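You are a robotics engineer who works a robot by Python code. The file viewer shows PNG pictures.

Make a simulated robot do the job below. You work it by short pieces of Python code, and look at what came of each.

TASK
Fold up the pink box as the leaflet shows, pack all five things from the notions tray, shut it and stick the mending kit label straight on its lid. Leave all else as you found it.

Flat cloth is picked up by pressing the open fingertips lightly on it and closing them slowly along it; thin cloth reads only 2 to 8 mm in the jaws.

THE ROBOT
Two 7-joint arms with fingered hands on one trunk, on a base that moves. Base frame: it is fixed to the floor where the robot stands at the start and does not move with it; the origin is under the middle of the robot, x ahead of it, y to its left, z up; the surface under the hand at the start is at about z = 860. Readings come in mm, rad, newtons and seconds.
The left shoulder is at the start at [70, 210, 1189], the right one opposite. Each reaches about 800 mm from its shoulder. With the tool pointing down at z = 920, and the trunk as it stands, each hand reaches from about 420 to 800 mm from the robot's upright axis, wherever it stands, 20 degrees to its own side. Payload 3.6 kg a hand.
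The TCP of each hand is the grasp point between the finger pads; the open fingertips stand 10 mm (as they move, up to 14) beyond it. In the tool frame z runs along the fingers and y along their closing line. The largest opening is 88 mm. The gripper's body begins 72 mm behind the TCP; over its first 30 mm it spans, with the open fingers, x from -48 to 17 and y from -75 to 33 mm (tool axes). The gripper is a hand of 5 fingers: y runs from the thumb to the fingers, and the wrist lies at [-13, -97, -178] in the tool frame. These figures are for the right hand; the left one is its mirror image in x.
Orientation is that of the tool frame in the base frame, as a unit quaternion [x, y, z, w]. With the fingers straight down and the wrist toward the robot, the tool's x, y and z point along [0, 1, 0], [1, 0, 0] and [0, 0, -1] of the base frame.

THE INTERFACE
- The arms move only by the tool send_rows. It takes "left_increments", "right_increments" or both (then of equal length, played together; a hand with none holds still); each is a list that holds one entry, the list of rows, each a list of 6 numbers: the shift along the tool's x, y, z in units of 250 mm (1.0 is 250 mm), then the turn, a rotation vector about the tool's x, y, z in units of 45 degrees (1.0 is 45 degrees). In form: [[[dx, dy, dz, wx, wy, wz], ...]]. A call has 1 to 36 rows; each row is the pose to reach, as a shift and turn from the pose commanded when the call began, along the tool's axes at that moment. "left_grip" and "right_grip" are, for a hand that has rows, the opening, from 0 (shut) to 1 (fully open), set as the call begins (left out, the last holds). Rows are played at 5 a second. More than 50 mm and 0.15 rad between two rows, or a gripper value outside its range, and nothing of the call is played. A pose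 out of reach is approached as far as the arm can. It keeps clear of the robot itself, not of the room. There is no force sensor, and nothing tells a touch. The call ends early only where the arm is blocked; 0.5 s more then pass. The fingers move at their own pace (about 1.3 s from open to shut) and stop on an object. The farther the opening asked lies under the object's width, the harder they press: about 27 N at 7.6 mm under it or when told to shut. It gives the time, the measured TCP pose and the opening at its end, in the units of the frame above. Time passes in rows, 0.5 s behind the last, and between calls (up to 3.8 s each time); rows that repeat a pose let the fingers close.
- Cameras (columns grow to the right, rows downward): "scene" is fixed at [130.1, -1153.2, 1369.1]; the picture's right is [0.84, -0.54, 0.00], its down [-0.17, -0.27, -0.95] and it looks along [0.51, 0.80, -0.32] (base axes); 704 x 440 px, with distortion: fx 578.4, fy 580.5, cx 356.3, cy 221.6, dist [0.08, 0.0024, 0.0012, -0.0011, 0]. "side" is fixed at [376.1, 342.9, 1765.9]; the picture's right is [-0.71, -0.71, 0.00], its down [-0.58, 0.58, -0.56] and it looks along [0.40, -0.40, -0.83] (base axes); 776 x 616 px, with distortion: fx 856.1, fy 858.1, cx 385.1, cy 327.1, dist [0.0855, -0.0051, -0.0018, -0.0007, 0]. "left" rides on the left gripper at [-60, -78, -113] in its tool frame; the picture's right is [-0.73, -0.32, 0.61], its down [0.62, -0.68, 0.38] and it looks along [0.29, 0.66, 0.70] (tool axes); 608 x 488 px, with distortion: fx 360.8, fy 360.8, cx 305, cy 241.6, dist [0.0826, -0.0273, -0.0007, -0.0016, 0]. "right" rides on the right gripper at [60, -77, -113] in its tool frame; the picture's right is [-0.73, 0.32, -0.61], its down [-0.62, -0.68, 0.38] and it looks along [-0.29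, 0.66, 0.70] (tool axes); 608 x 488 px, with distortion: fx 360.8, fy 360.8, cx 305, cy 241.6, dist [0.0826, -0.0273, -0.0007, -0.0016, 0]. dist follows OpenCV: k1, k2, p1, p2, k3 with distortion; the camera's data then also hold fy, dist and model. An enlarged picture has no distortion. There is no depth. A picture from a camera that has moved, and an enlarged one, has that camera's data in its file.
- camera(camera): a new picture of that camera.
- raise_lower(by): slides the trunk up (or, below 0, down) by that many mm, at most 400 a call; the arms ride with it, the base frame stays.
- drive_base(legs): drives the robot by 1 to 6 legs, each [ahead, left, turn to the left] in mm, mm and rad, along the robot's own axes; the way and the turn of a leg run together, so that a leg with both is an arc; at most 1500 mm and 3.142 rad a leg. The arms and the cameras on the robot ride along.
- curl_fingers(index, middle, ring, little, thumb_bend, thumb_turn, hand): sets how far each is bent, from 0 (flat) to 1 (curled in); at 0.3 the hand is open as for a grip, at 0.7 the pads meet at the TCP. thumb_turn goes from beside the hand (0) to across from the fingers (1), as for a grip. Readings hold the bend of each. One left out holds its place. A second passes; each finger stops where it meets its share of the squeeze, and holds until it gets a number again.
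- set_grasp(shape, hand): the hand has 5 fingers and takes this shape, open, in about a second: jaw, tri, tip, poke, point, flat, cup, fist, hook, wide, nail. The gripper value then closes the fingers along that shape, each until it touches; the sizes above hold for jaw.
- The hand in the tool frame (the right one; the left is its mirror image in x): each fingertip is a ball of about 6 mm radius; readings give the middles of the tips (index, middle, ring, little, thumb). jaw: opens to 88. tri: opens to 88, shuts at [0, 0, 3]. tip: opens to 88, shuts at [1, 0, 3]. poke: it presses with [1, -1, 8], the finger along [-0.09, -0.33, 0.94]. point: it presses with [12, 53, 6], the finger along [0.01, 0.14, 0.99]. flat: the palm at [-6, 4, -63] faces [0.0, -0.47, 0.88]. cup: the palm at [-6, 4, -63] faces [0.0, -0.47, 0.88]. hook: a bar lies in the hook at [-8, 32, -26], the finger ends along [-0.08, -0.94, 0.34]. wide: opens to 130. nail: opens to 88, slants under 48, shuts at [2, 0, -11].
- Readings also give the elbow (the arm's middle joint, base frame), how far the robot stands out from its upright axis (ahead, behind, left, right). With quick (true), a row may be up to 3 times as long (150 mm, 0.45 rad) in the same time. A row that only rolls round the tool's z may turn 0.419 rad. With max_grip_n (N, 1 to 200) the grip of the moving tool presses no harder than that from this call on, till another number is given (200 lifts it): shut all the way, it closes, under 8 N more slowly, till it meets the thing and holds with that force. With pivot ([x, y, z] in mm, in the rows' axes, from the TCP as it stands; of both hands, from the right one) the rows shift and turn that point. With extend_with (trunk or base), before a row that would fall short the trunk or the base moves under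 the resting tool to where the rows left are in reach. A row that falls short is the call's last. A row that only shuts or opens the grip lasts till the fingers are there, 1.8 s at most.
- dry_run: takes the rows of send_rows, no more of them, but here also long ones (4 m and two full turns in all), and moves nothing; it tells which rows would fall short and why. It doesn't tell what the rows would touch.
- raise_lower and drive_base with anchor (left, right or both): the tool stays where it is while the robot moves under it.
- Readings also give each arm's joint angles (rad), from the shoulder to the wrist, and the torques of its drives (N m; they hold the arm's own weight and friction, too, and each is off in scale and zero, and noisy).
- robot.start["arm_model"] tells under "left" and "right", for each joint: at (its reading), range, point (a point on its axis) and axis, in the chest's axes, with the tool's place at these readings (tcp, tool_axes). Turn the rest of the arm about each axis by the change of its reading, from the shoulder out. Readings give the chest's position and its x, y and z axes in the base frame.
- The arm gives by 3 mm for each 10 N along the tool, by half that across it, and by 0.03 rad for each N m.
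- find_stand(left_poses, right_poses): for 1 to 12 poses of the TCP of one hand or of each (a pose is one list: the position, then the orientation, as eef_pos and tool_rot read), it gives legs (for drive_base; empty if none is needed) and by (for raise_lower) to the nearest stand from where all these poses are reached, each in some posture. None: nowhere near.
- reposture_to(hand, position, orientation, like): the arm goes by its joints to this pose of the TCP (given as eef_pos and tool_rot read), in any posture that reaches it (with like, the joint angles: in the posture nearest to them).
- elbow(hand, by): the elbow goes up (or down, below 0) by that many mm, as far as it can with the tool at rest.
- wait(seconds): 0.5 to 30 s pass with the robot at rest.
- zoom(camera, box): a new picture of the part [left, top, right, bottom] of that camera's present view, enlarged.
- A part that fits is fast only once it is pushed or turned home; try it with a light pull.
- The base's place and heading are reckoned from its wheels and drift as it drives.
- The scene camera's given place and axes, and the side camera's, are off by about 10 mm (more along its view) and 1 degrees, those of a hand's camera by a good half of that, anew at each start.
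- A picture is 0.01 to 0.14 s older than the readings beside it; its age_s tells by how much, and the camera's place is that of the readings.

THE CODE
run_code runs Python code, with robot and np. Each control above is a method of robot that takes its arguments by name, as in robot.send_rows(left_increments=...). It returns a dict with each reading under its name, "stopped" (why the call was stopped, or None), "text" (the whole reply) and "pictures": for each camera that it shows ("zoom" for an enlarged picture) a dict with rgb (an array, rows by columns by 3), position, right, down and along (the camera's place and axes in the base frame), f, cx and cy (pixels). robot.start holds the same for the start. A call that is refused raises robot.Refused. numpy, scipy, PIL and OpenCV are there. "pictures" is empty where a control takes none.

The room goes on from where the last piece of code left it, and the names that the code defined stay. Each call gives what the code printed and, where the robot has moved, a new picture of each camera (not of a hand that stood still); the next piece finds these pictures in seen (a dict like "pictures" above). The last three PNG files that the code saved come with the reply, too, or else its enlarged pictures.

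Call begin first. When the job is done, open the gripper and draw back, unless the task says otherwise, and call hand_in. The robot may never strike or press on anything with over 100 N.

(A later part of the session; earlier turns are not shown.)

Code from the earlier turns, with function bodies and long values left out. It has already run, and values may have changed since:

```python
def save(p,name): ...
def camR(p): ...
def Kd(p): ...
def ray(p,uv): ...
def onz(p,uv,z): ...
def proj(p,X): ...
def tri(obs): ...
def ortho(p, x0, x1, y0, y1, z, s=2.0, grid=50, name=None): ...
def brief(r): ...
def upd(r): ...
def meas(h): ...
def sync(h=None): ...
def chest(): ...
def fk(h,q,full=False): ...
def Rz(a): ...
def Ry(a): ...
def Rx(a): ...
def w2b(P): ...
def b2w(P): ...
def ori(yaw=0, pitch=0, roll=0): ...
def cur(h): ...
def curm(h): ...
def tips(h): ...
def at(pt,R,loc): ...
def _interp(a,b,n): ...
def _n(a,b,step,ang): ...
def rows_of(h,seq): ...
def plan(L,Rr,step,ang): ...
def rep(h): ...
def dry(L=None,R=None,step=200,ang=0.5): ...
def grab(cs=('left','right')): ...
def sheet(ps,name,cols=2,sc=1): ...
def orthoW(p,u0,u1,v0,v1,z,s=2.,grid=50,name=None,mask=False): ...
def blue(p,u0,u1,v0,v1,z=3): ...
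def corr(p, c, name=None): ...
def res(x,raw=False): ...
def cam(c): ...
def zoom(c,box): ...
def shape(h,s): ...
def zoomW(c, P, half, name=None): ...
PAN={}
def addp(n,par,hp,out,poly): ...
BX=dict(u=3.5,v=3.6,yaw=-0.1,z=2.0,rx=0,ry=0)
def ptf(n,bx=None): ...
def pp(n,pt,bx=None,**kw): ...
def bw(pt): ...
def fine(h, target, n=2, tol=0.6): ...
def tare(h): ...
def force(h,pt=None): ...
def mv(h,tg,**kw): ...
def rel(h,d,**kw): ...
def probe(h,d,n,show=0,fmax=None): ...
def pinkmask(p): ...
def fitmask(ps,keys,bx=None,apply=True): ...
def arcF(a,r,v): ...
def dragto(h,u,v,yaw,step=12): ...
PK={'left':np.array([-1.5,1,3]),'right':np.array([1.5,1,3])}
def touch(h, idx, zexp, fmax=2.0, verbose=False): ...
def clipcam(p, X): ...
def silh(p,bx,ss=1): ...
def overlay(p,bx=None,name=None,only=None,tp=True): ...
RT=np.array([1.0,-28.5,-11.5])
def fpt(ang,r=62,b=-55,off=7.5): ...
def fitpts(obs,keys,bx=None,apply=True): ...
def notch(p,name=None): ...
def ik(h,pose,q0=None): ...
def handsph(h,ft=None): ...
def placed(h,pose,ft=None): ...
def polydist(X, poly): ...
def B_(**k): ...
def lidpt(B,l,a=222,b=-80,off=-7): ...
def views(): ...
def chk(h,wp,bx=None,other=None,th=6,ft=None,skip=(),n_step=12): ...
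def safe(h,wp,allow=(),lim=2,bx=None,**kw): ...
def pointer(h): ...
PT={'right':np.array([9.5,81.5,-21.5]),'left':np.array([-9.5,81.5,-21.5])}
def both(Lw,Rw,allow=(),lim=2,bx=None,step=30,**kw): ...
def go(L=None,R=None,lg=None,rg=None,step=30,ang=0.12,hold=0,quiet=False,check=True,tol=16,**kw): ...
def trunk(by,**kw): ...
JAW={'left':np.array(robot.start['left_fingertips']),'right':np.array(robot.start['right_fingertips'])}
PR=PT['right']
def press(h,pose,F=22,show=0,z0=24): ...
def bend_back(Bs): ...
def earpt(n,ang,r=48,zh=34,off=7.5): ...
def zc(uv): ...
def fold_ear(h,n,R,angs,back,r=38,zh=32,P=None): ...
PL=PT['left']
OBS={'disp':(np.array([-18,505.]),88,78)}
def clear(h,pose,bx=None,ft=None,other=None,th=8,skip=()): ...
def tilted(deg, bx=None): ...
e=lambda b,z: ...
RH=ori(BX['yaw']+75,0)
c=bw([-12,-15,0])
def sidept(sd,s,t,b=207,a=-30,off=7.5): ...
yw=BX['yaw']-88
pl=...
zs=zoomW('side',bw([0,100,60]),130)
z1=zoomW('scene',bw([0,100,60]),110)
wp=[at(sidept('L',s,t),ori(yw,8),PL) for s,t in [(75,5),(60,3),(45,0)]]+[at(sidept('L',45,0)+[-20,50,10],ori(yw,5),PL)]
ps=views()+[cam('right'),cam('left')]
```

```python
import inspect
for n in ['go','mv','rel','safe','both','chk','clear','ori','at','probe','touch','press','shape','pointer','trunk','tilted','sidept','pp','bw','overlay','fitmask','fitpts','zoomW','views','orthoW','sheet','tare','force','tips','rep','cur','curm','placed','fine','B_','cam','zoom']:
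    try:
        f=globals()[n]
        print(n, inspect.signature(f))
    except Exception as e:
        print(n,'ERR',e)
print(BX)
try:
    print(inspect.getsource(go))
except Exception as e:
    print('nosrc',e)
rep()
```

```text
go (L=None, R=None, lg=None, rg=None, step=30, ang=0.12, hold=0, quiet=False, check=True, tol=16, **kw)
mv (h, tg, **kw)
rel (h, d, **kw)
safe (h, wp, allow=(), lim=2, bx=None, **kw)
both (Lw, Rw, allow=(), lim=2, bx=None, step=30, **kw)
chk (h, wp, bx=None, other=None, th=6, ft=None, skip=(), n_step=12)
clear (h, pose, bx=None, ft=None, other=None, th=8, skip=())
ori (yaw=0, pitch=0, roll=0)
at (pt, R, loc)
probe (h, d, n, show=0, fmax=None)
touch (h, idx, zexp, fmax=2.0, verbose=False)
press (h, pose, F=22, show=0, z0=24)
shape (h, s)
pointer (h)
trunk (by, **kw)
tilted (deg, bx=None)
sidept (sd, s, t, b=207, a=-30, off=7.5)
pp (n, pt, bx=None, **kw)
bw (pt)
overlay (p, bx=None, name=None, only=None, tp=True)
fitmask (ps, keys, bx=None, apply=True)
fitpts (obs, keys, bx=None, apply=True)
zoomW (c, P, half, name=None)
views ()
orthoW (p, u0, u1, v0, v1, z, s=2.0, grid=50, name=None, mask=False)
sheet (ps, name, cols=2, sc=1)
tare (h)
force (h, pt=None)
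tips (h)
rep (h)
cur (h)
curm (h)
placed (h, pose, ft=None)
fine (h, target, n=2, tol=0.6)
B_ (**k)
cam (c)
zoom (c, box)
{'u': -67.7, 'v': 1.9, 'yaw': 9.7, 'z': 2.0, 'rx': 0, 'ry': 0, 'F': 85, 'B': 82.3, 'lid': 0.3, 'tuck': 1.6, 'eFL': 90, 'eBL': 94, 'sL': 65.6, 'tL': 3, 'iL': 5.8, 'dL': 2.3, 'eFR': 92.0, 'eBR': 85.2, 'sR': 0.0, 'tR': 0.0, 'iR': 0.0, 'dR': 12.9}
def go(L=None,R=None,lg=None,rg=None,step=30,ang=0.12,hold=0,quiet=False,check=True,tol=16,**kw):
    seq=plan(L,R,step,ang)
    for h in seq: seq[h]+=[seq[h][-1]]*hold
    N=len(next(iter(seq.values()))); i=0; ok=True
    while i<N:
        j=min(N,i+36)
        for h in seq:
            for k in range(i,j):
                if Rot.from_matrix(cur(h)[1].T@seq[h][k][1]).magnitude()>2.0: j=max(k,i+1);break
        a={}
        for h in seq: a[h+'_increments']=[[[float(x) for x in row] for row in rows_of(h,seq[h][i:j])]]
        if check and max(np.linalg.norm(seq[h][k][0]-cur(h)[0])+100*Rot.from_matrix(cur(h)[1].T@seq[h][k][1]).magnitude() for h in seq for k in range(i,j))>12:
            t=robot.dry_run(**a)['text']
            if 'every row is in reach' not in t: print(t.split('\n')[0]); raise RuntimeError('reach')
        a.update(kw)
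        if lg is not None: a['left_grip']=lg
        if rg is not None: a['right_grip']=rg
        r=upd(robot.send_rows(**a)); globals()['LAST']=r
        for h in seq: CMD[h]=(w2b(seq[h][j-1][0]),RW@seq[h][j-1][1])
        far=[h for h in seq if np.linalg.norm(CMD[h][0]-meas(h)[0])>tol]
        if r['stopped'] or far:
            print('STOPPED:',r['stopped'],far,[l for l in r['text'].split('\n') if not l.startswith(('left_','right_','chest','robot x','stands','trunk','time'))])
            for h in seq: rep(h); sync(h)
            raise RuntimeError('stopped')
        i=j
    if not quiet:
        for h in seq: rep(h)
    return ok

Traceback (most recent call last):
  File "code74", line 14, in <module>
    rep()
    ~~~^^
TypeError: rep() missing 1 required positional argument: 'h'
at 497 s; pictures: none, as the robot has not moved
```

```python
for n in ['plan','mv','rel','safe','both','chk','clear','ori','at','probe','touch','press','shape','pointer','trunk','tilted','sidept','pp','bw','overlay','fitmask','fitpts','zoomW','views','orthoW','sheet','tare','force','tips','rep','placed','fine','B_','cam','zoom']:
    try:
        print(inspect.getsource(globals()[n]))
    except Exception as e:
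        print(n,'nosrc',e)
print(PAN)
print(OBS)
rep('L');rep('R')
```

```text
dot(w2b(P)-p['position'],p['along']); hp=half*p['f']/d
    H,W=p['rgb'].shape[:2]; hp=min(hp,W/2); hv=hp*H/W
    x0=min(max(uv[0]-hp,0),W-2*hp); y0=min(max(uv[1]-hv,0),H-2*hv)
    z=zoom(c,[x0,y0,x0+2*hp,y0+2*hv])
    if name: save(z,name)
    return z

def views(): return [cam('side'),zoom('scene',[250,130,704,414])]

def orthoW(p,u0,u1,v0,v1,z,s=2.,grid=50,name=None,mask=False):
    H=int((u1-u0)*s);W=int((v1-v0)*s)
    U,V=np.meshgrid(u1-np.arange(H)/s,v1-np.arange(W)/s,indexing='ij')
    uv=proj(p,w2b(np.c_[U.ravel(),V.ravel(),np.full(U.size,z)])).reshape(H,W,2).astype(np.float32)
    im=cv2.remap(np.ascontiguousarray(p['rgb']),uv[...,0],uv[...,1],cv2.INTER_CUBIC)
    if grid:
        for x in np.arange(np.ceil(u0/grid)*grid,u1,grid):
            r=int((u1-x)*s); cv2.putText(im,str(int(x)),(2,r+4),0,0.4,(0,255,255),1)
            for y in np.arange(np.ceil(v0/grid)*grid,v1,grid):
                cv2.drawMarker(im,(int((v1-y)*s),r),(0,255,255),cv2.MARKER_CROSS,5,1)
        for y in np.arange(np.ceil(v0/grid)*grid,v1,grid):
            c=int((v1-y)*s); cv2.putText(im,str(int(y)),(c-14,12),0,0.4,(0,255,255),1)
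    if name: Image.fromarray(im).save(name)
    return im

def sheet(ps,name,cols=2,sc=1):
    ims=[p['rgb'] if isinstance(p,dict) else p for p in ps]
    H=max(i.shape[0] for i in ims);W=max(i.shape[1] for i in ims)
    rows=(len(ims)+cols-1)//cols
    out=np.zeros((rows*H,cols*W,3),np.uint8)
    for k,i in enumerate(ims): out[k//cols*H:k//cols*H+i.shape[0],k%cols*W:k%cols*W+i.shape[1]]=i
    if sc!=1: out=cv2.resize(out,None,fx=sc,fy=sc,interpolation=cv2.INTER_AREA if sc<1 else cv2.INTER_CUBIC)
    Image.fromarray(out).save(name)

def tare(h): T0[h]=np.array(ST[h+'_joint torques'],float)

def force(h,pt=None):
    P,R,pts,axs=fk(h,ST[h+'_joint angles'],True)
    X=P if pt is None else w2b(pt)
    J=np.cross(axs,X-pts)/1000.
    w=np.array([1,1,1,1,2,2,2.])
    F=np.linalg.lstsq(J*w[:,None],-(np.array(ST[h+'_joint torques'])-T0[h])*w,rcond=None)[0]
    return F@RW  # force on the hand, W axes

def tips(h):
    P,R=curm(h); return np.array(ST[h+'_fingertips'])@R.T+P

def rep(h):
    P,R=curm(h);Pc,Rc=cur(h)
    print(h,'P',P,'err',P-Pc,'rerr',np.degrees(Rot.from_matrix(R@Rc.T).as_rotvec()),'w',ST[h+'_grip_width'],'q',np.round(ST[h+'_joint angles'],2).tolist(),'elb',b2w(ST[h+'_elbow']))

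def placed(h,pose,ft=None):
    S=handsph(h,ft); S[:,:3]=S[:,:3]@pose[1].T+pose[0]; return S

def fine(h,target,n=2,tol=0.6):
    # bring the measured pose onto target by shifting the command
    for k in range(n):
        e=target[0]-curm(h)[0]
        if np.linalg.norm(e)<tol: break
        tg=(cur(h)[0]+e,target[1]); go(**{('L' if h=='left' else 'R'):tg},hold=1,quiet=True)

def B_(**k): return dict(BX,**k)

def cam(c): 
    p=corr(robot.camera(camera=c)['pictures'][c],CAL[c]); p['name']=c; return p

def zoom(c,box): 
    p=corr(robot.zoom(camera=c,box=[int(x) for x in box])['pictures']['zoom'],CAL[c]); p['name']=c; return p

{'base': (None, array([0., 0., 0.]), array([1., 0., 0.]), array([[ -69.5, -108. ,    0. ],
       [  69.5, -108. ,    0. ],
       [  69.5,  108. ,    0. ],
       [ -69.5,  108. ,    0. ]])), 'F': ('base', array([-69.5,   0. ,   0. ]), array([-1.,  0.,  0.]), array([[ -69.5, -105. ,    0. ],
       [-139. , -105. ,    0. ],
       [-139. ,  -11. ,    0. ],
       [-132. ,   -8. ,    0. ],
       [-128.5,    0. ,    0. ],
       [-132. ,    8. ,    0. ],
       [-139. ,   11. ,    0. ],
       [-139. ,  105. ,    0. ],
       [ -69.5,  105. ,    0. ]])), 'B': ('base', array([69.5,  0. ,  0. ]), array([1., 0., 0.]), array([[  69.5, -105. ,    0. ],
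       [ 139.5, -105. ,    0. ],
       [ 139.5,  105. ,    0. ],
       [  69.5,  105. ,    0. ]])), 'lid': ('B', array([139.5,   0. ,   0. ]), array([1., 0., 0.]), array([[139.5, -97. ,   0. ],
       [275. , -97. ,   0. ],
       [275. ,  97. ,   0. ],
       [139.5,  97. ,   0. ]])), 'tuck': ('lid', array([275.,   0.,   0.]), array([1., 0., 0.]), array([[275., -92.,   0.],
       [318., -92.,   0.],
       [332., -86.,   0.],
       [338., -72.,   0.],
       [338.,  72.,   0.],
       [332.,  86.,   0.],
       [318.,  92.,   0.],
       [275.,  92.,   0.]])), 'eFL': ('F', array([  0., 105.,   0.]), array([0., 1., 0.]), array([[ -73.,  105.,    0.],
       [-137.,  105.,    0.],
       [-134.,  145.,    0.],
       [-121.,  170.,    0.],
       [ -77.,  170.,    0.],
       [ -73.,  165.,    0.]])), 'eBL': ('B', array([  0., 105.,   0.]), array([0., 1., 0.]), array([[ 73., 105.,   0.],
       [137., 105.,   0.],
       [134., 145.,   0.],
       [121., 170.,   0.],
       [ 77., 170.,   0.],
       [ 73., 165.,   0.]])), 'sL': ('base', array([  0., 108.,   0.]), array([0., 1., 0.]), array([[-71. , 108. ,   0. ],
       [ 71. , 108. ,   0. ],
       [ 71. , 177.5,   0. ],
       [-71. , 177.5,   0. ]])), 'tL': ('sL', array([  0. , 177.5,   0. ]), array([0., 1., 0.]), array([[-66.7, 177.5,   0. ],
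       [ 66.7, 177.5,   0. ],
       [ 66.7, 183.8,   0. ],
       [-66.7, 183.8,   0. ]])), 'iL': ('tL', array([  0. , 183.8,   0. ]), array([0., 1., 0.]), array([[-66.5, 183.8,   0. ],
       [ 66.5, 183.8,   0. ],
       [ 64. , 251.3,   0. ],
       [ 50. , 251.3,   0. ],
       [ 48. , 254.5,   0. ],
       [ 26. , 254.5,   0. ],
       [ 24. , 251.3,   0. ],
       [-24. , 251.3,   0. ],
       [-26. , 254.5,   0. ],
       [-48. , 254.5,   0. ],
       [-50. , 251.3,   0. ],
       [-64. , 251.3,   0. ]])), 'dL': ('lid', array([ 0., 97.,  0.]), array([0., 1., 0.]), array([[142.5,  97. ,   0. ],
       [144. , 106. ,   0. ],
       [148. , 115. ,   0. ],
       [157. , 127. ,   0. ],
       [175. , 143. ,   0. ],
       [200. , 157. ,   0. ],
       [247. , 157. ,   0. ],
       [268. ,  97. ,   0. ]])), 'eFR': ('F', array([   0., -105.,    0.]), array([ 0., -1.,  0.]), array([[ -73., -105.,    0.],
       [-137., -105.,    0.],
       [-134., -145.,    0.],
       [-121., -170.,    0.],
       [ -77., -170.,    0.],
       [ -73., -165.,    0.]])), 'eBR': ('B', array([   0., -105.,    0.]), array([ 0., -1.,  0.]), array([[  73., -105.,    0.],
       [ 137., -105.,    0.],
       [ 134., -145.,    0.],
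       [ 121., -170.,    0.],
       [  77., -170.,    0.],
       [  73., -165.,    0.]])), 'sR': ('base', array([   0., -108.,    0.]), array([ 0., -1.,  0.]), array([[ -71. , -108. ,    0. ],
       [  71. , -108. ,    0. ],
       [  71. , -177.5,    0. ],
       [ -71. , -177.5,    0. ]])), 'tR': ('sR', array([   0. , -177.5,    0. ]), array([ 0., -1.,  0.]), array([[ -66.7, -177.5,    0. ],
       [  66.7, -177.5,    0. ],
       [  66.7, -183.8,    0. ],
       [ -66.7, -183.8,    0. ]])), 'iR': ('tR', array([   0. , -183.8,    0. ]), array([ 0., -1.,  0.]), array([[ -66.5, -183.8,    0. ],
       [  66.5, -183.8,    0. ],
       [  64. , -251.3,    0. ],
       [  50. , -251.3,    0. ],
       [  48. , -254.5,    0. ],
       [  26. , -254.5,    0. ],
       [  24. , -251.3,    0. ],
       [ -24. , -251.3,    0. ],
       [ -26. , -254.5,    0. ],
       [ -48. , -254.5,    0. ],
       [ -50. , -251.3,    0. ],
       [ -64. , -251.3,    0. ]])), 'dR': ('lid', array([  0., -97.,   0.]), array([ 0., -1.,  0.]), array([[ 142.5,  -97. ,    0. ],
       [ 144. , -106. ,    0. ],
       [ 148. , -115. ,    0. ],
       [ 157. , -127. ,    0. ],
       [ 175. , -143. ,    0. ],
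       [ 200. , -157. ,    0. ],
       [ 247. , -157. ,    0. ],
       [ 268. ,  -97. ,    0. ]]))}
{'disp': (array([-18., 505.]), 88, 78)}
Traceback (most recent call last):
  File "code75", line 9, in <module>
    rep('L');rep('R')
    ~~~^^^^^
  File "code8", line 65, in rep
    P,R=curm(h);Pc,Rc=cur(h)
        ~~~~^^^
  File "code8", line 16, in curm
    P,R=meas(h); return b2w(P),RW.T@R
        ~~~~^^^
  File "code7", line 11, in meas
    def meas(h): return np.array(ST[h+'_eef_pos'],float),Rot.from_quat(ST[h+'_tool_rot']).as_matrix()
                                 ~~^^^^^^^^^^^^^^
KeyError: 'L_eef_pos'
at 497 s; pictures: none, as the robot has not moved
```

```python
ps=cam('side'); overlay(ps,name='side_now.png')
pc=cam('scene'); save(pc['rgb'],'scene_now.png') if False else None
import PIL.Image
PIL.Image.fromarray(pc['rgb']).resize((1408,880)).save('scene_now.png')
PIL.Image.fromarray(ps['rgb']).resize((1552,1232)).save('side_raw.png')
```

```text
at 497 s; pictures: side_now.png, scene_now.png, side_raw.png
```

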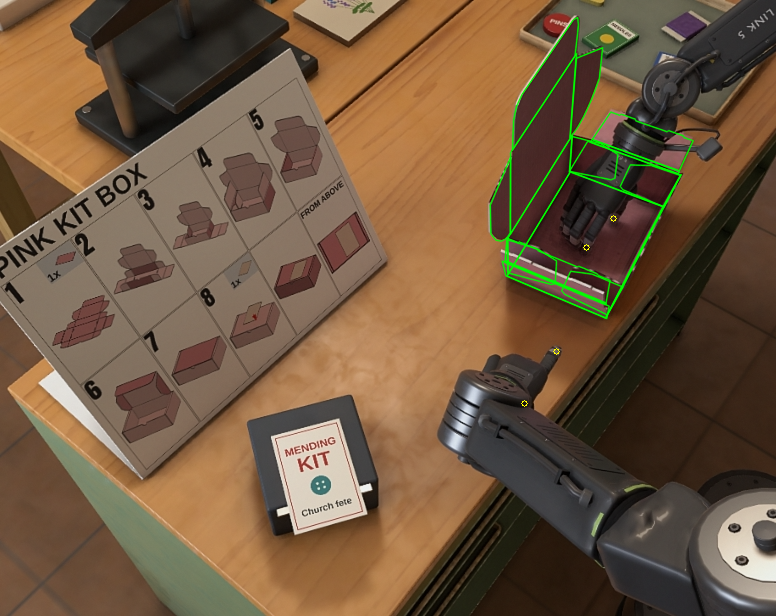

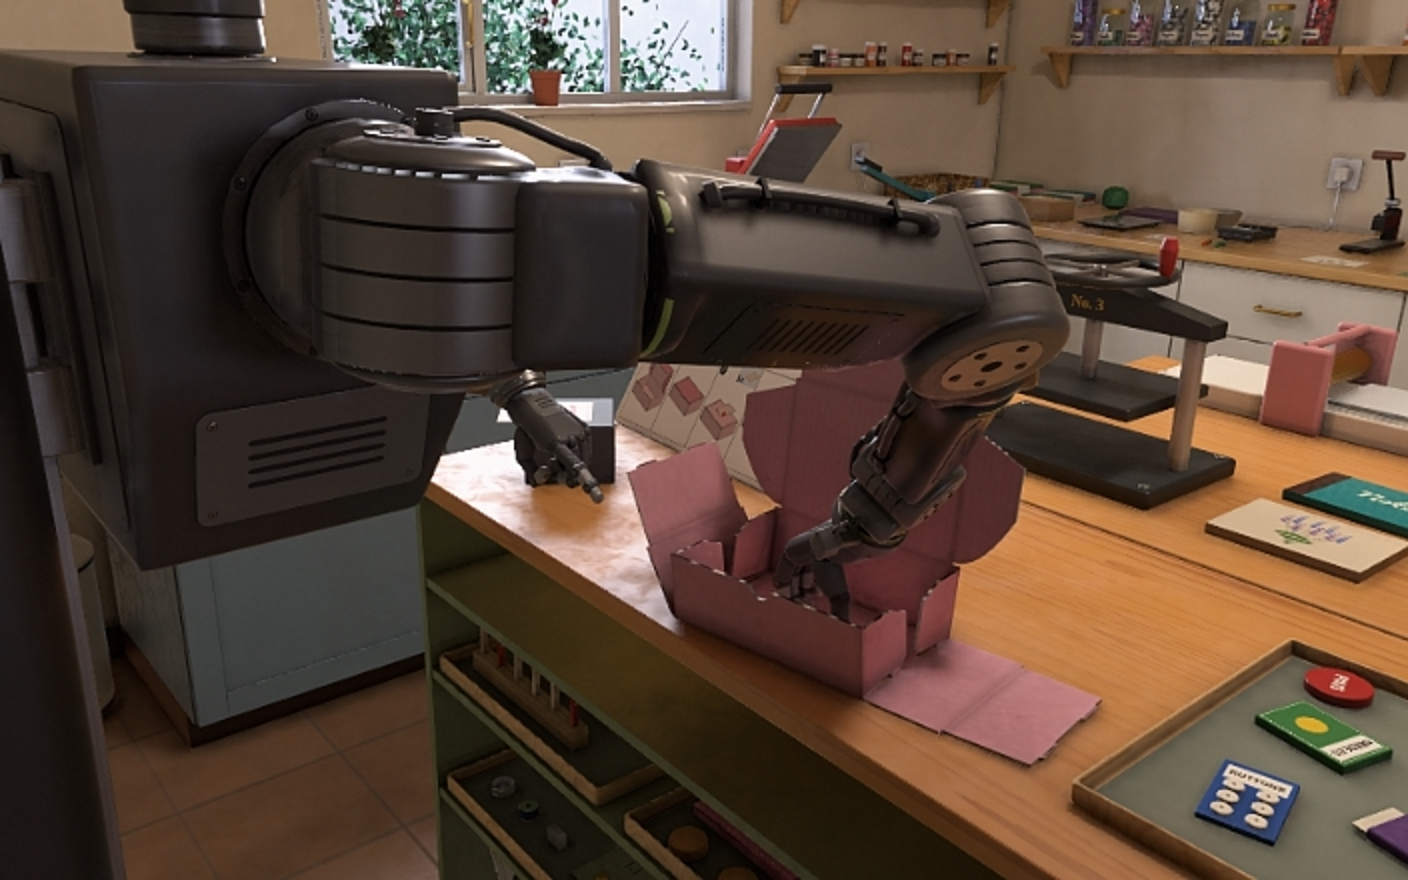

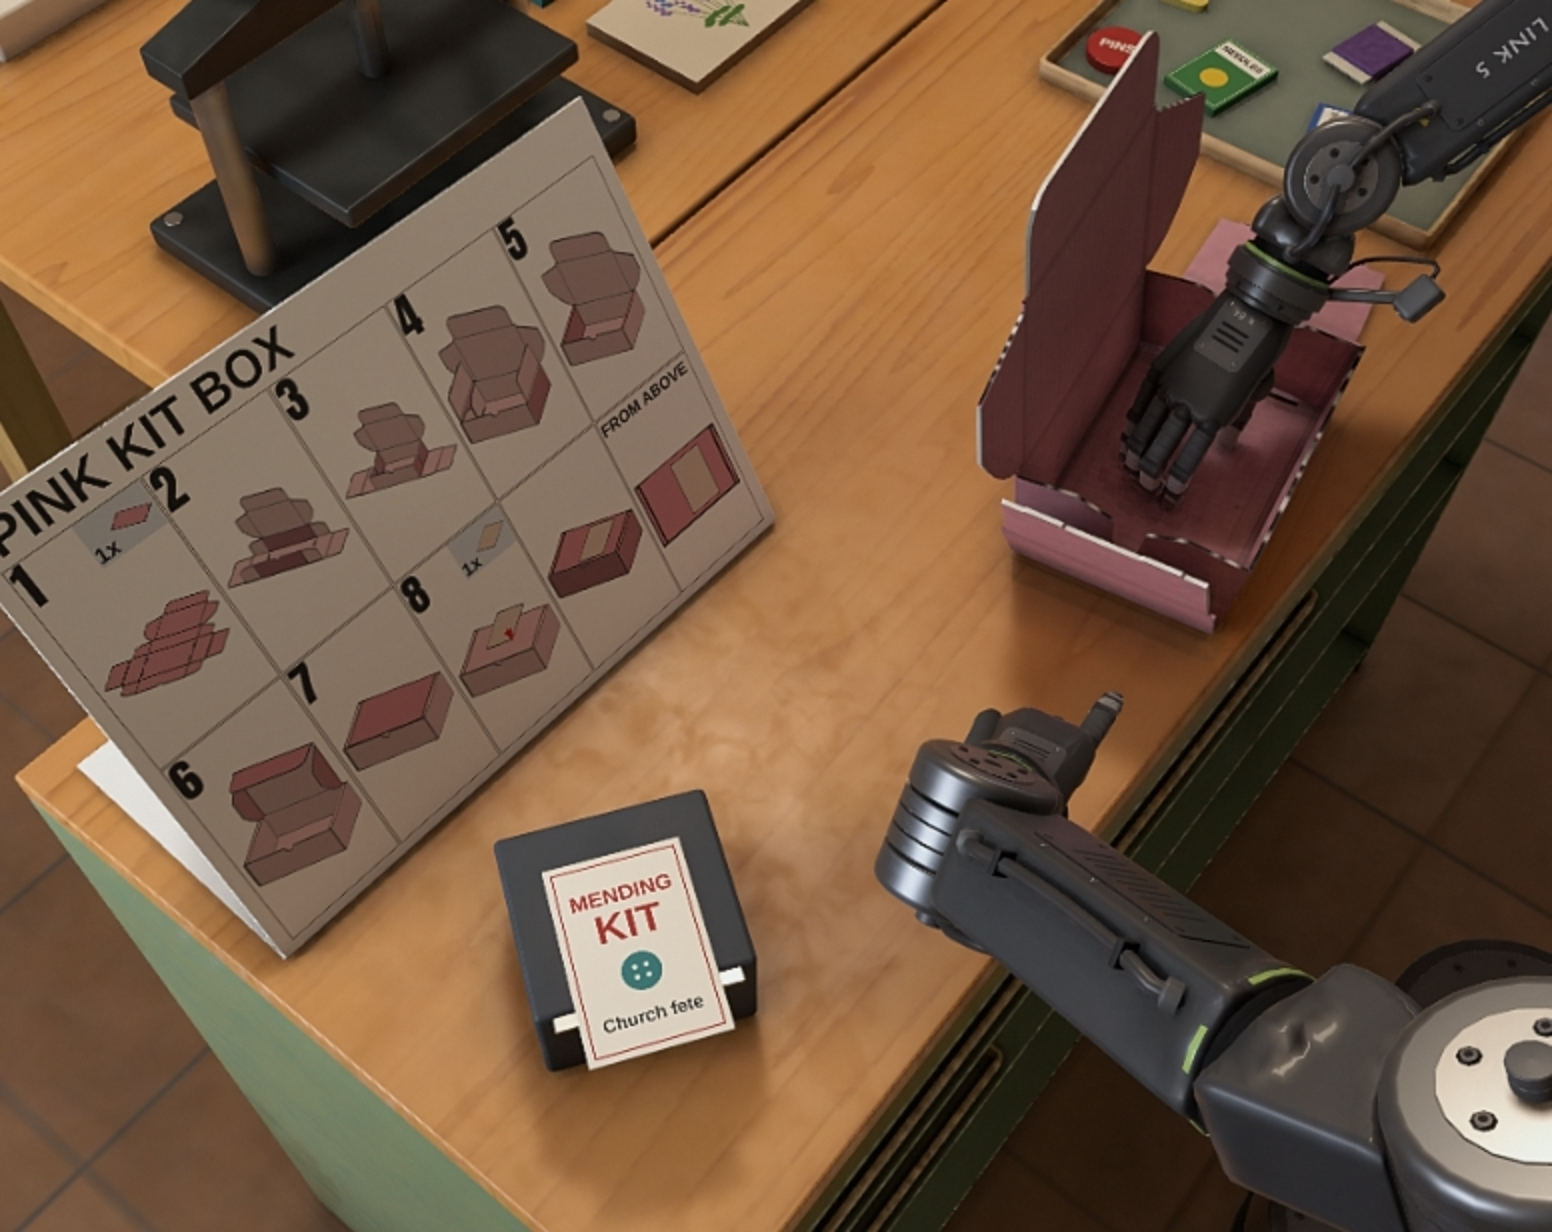

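```python
rep('left');rep('right')
print(PT,PL,PR,PK,JAW,RT)
print(tips('left'),tips('right'))
```

```text
left P [-154.8  306.    49. ] err [0.1 0.5 0.8] rerr [ 0.1 -0.1 -0.3] w 69.0 q [1.14, 1.25, -1.68, 1.53, 2.32, -0.84, -1.58] elb [-412.9  472.6  367.7]
right P [-75.5 -14.2  12.7] err [1.2 0.8 6.7] rerr [ 0.2 -0.3 -0.4] w 50.9 q [1.49, 0.22, -2.3, 1.22, -0.48, 0.4, 1.86] elb [-226.2 -276.5  373.8]
{'right': array([  9.5,  81.5, -21.5]), 'left': array([ -9.5,  81.5, -21.5])} [ -9.5  81.5 -21.5] [  9.5  81.5 -21.5] {'left': array([-1.5,  1. ,  3. ]), 'right': array([1.5, 1. , 3. ])} {'left': array([[ -5. ,  49.1,   2.6],
       [  8. ,  49.9,   2.9],
       [ 22.8,  50. ,   0.7],
       [ 35.9,  48. , -16.5],
       [ -0.5, -50.5,   0.8]]), 'right': array([[  4.5,  48.5,   1.9],
       [ -9.3,  50. ,   3.1],
       [-23.2,  50. ,   0.4],
       [-36.4,  48.5, -16.2],
       [ -0.6, -49.4,   1.4]])} [  1.  -28.5 -11.5]
[[-149.6  226.6   76.8]
 [-147.9  314.1   89.4]
 [-136.7  320.    94.2]
 [-127.2  323.6   99.7]
 [-161.1  310.1   83. ]] [[-76.5  18.5   9.7]
 [-62.3  17.7   9.4]
 [-49.2  18.9  13.2]
 [-37.   18.6  24.5]
 [-78.5 -47.    9.8]]
at 497 s; pictures: none, as the robot has not moved
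```

```python
P,R=cur('right')
mv('right',(np.r_[P[:2],24],R),hold=1,quiet=True)
mv('right',(np.r_[P[:2],24],R),rg=1.0,hold=4)
print(tips('right'))
tgt=B_(u=-108,v=4,yaw=-7)
Rr=ori(80,0)
pa=pp('base',[-61,-12,0],tgt); pa[2]=24
mid=(np.r_[-118,-16,24],ori(85,0))
print(pa, chk('right',[mid],th=10))
print(clear('right',(pa,Rr),bx=tgt,th=12))
print(dry(R=[mid,(pa,Rr)]).split('\n')[0])
```

```text
right P [-77.1 -16.4  21.2] err [-0.4 -1.5 -2.8] rerr [-0.2 -0.1 -0.1] w 82.5 q [1.53, 0.23, -2.32, 1.27, -0.48, 0.4, 1.88] elb [-221.4 -279.3  392.1]
[[-79.4  32.3  19.2]
 [-62.9  31.8  17.8]
 [-49.1  31.9  20.5]
 [-37.8  28.5  37.6]
 [-81.8 -66.4  19.7]]
[-170.    -0.5   24. ] {'thumb-F': (-4.0, 3)}
['mid-base 11', 'idx-F -1', 'thumb-F -2']
every row is in reach
at 504 s; pictures: scene, right, side
```

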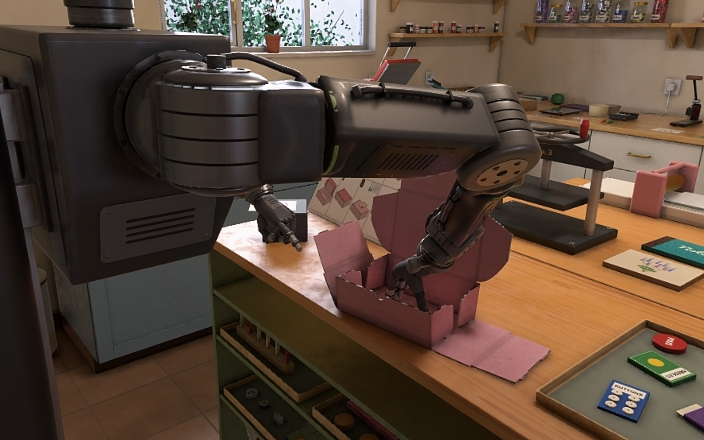

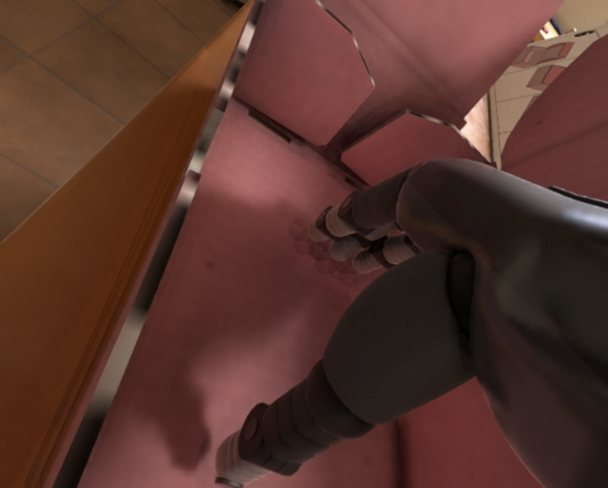

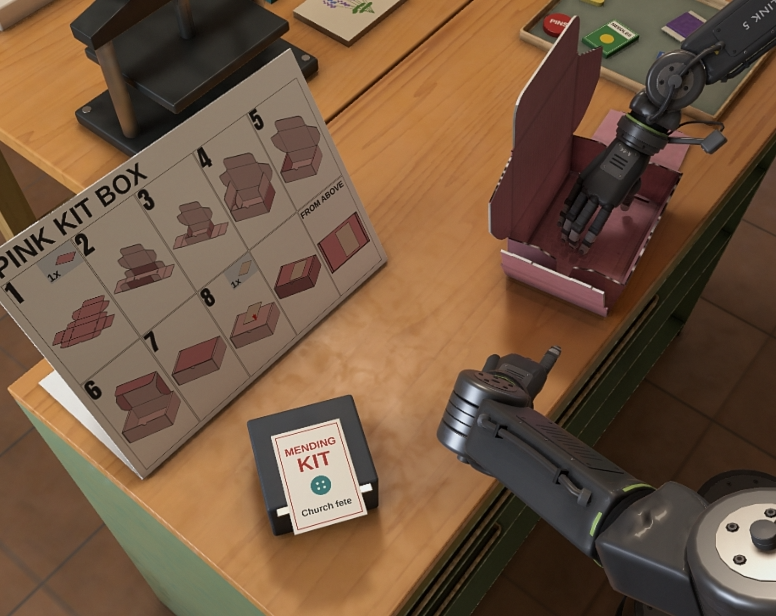

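```python
mv('right',mid,step=20,quiet=True)
mv('right',(pa,Rr),step=8,ang=0.03,hold=2)
ps=views()
BX.update(u=-108,v=4,yaw=-7)
fitmask(ps,['u','v','yaw'])
sheet([overlay(p) for p in ps],'a.png')
```

```text
right P [-169.4   -2.    23.8] err [ 0.6 -1.5 -0.2] rerr [-0.3  0.   0. ] w 85.3 q [1.7, 0.16, -2.54, 1.72, -0.4, -0.05, 2.05] elb [-219.2 -265.9  439.8]
{'u': -114.3, 'v': 1.6, 'yaw': -2.5} cost 43352 -> 37896
at 507 s; pictures: scene, right, side, a.png
```

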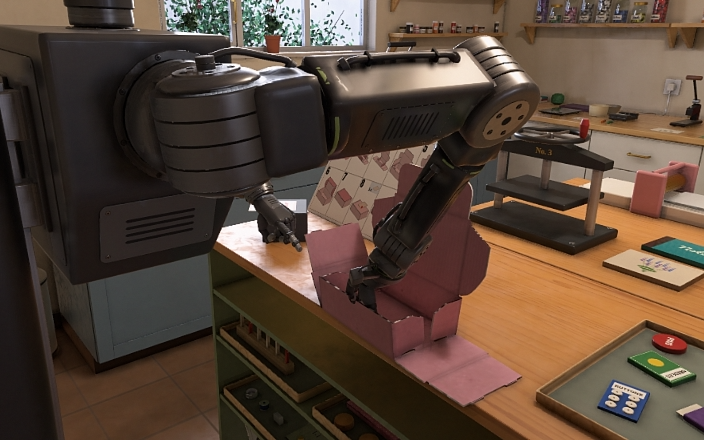

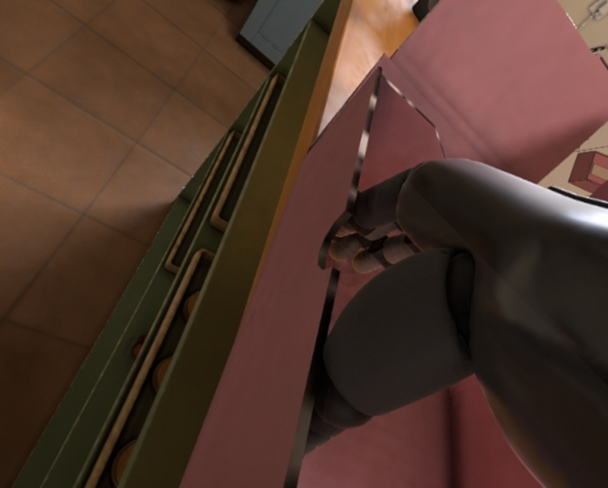

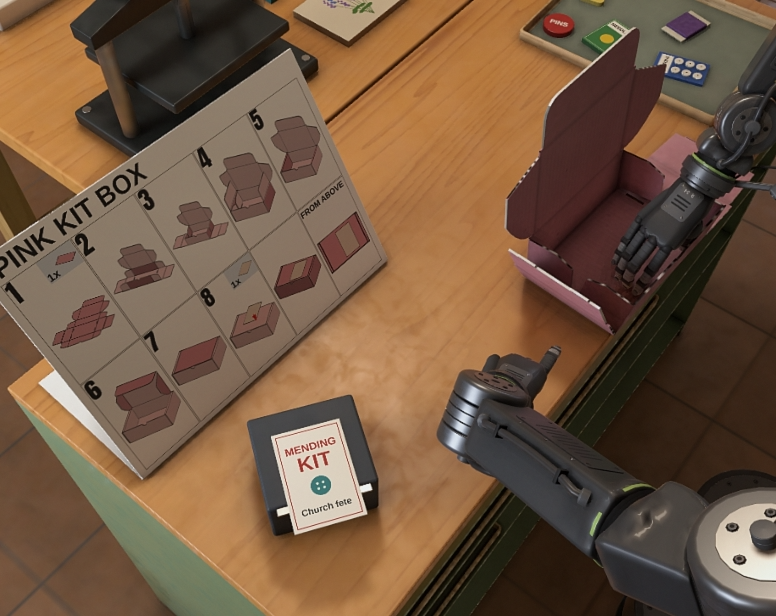

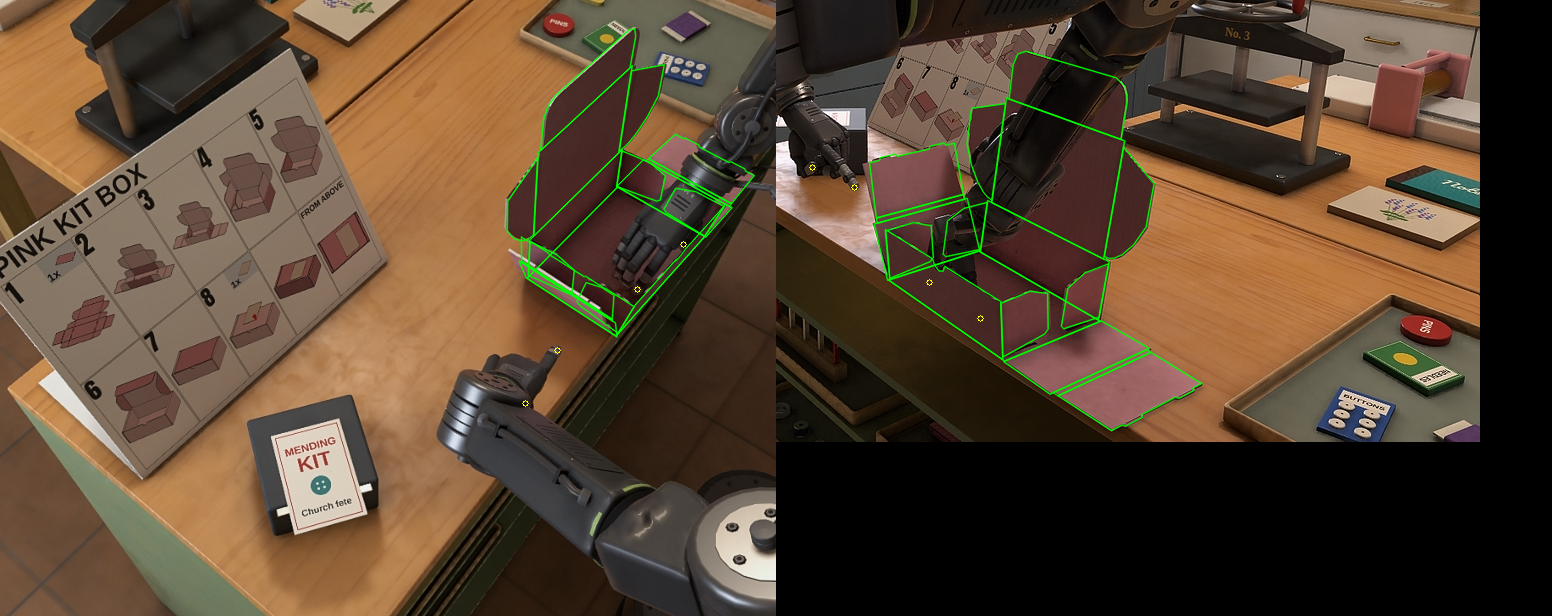

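```python
P,R=cur('right'); ti=P+R@JAW['right'][0]
mv('right',at(ti,ori(76.5,0),JAW['right'][0]),ang=0.02,hold=2,quiet=True)
P,R=cur('right')
mv('right',(P+[25,0,2],R),quiet=True)
ps=views(); BX.update(u=-117,yaw=-6); fitmask(ps,['u','v','yaw'])
P,R=cur('right')
safe('right',[(P+[0,0,100],R)])
ps=views(); fitmask(ps,['u','v','yaw','B','sL'])
sheet([overlay(p) for p in ps],'a.png')
print(pp('iR',[-65,-230,0]),pp('iR',[-66,-190,0]),pp('sR',[-71,-170,0]))
```

```text
{'u': -120.3, 'v': 1.7, 'yaw': -4.0} cost 39562 -> 38068
right P [-148.6   -2.8  122.5] err [-0.6 -2.7 -3.5] rerr [-0.2  0.  -0. ] w 82.6 q [2.0, 0.18, -2.53, 1.85, -0.24, 0.04, 2.1] elb [-239.2 -269.1  522.8]
{'u': -118.2, 'v': 1.6, 'yaw': -4.8, 'B': 82.5, 'sL': 57.7} cost 35984 -> 35207
[-202.2 -222.2    2. ] [-199.9 -182.2    2. ] [-203.2 -161.9    2. ]
at 511 s; pictures: scene, right, side, a.png
```

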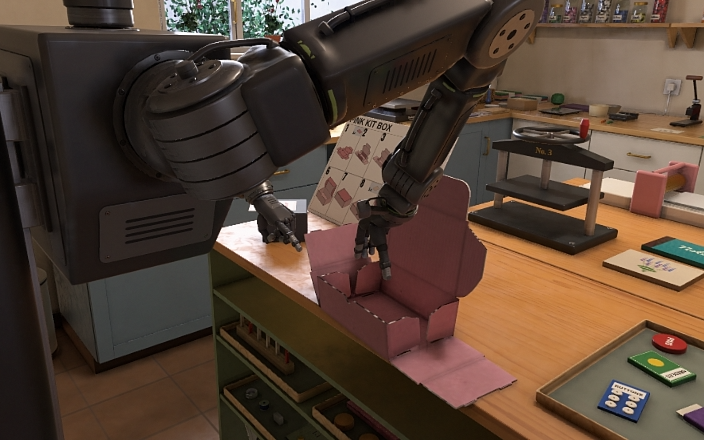

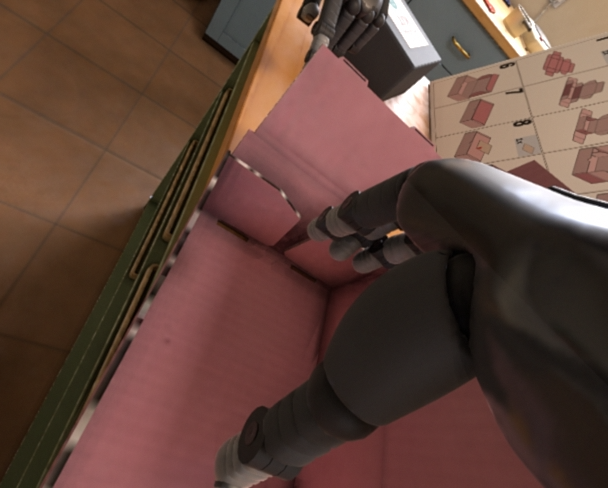

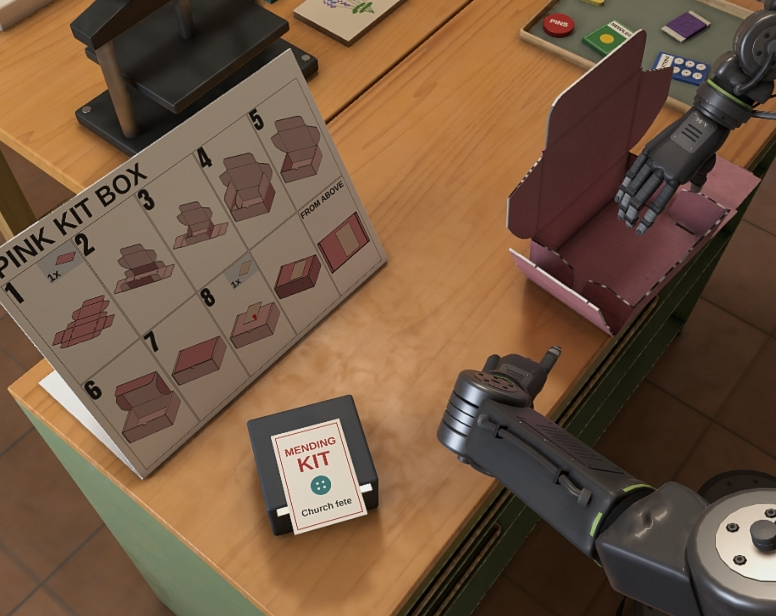

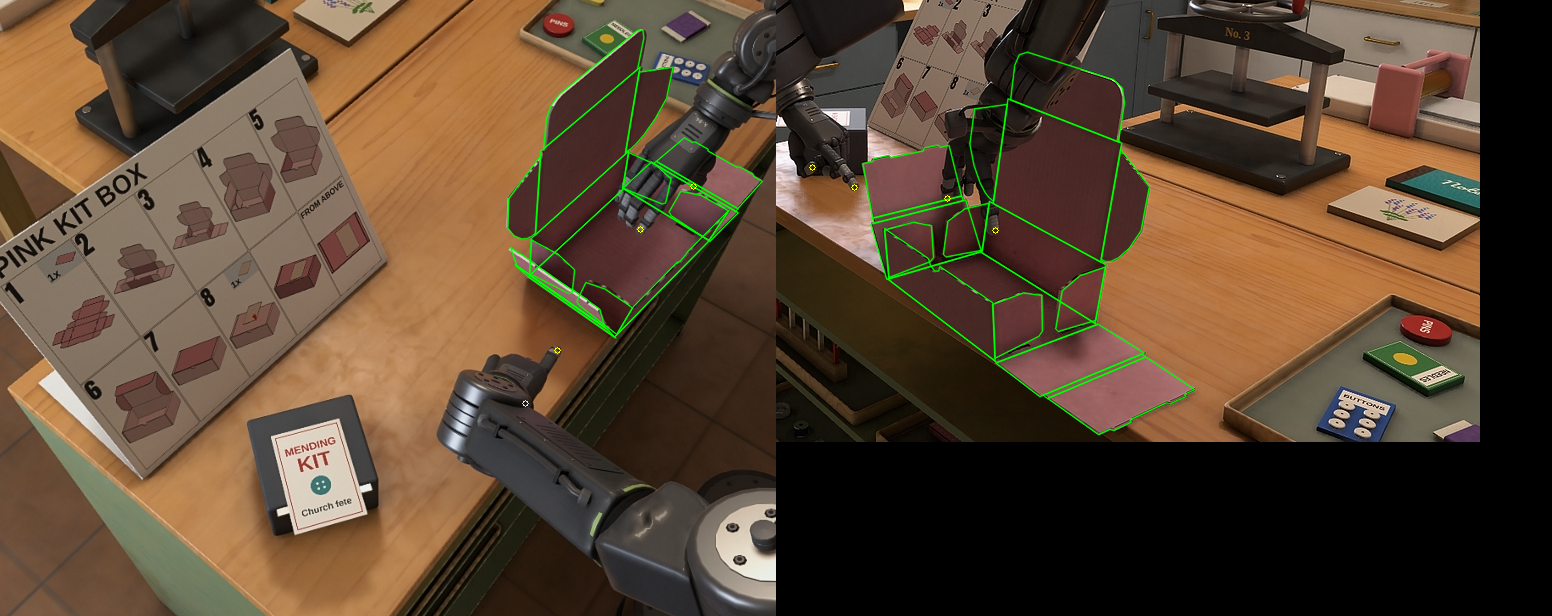

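```python
Ra=ori(35,15)
w1=(np.r_[-200,-150,130],ori(65,5)); w2=at([-230,-235,70],Ra,PR)
print(w2[0],dry(R=[w1,w2]).split('\n')[0])
safe('right',[w1,w2],step=40)
pointer('right')
for hd,pt in ((20,15),(35,15),(35,25),(50,20)):
    w=at([-185,-222,-13],ori(hd,pt),PR)
    print(hd,pt,clear('right',w,th=14), dry(R=[w]).split('\n')[0], ik('right',w))
```

```text
[-284.5 -284.7   28.1] every row is in reach
right P [-287.2 -287.4   27.5] err [-2.7 -2.7 -0.6] rerr [-0.1 -0.2 -0.3] w 82.0 q [0.83, 1.55, -1.92, 2.23, -1.01, -0.35, 2.0] elb [-511.9 -535.1  391.8]
right [[8.1, 60.9, -3.3], [-6.8, -2.3, -38.8], [-20.4, -6.5, -45.7], [-31.1, -9.2, -50.0], [6.5, -1.4, -33.0]]
20 15 ['idx-iR 9'] every row is in reach (array([ 0.7,  1.2, -1.9,  2. , -0.8, -0.7,  2. ]), 0.005066253671477106)
35 15 ['idx-iR 5'] every row is in reach (array([ 0.7,  1.2, -1.9,  1.9, -1.1, -0.4,  2.2]), 0.008641647953833459)
35 25 ['idx-iR 10'] every row is in reach (array([ 0.7,  1.2, -2. ,  1.8, -1.5, -0.6,  2.6]), 0.01945949844261125)
50 20 ['idx-iR 7'] every row is in reach (array([ 1.2,  1.1, -2.4,  1.7, -1.9, -0.5,  3. ]), 0.03448422499766116)
at 519 s; pictures: scene, right, side
```

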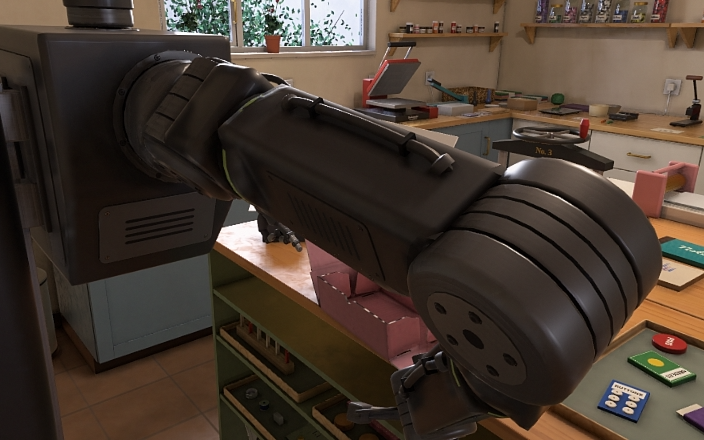

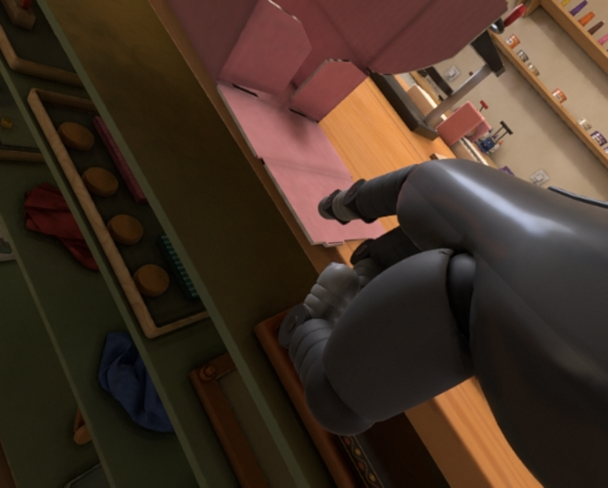

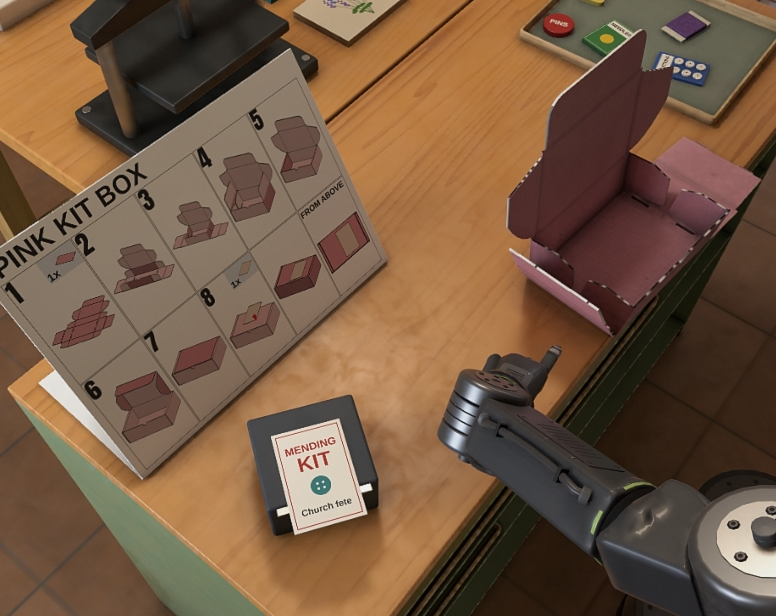

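```python
safe('left',[(np.r_[-160,290,190],ori(-80,0))],step=45,quiet=True)
shape('left','jaw')
Rl=ori(-90,0)
hp=bw([-5,30,0])
w=[(np.r_[hp[0]-10,hp[1]+20,190],Rl),(np.r_[hp[:2],100],Rl),(np.r_[hp[:2],24],Rl)]
mv('left',cur('left'),lg=0.55,hold=3,quiet=True)
print(chk('left',w,th=20), dry(L=w).split('\n')[0])
safe('left',w,step=40)
press('left',(hp,Rl),F=22)
ps=views(); sheet([overlay(p) for p in ps],'a.png')
```

```text
left jaw [0.3, 0.34, 0.37, 0.41, 0.34, 0.97] [[-4.5, 50.4, 1.8], [8.9, 44.6, 3.8], [22.8, 42.5, 2.7], [35.9, 41.1, -12.7], [-0.5, -47.8, 2.5]] 79.5
{'idx-base': (12.0, 34), 'mid-base': (12.0, 34), 'ring-base': (15.0, 34), 'thumb-base': (12.0, 34), 'idx-table': (16.0, 34), 'mid-table': (15.0, 34), 'ring-table': (18.0, 34), 'thumb-table': (15.0, 34)} every row is in reach
left P [-124.5   27.    23.9] err [-3.8 -4.9 -0.1] rerr [ 0.2 -0.  -0.5] w 48.2 q [1.19, 0.59, -1.74, 1.52, 1.77, -0.7, -0.88] elb [-275.6  336.8  317.7]
press left [ 0.3  0.6 23.6] [[-125.8   -0.8   10.2]
 [-120.    60.9   12.1]]
at 531 s; pictures: scene, right, left, side, a.png
```

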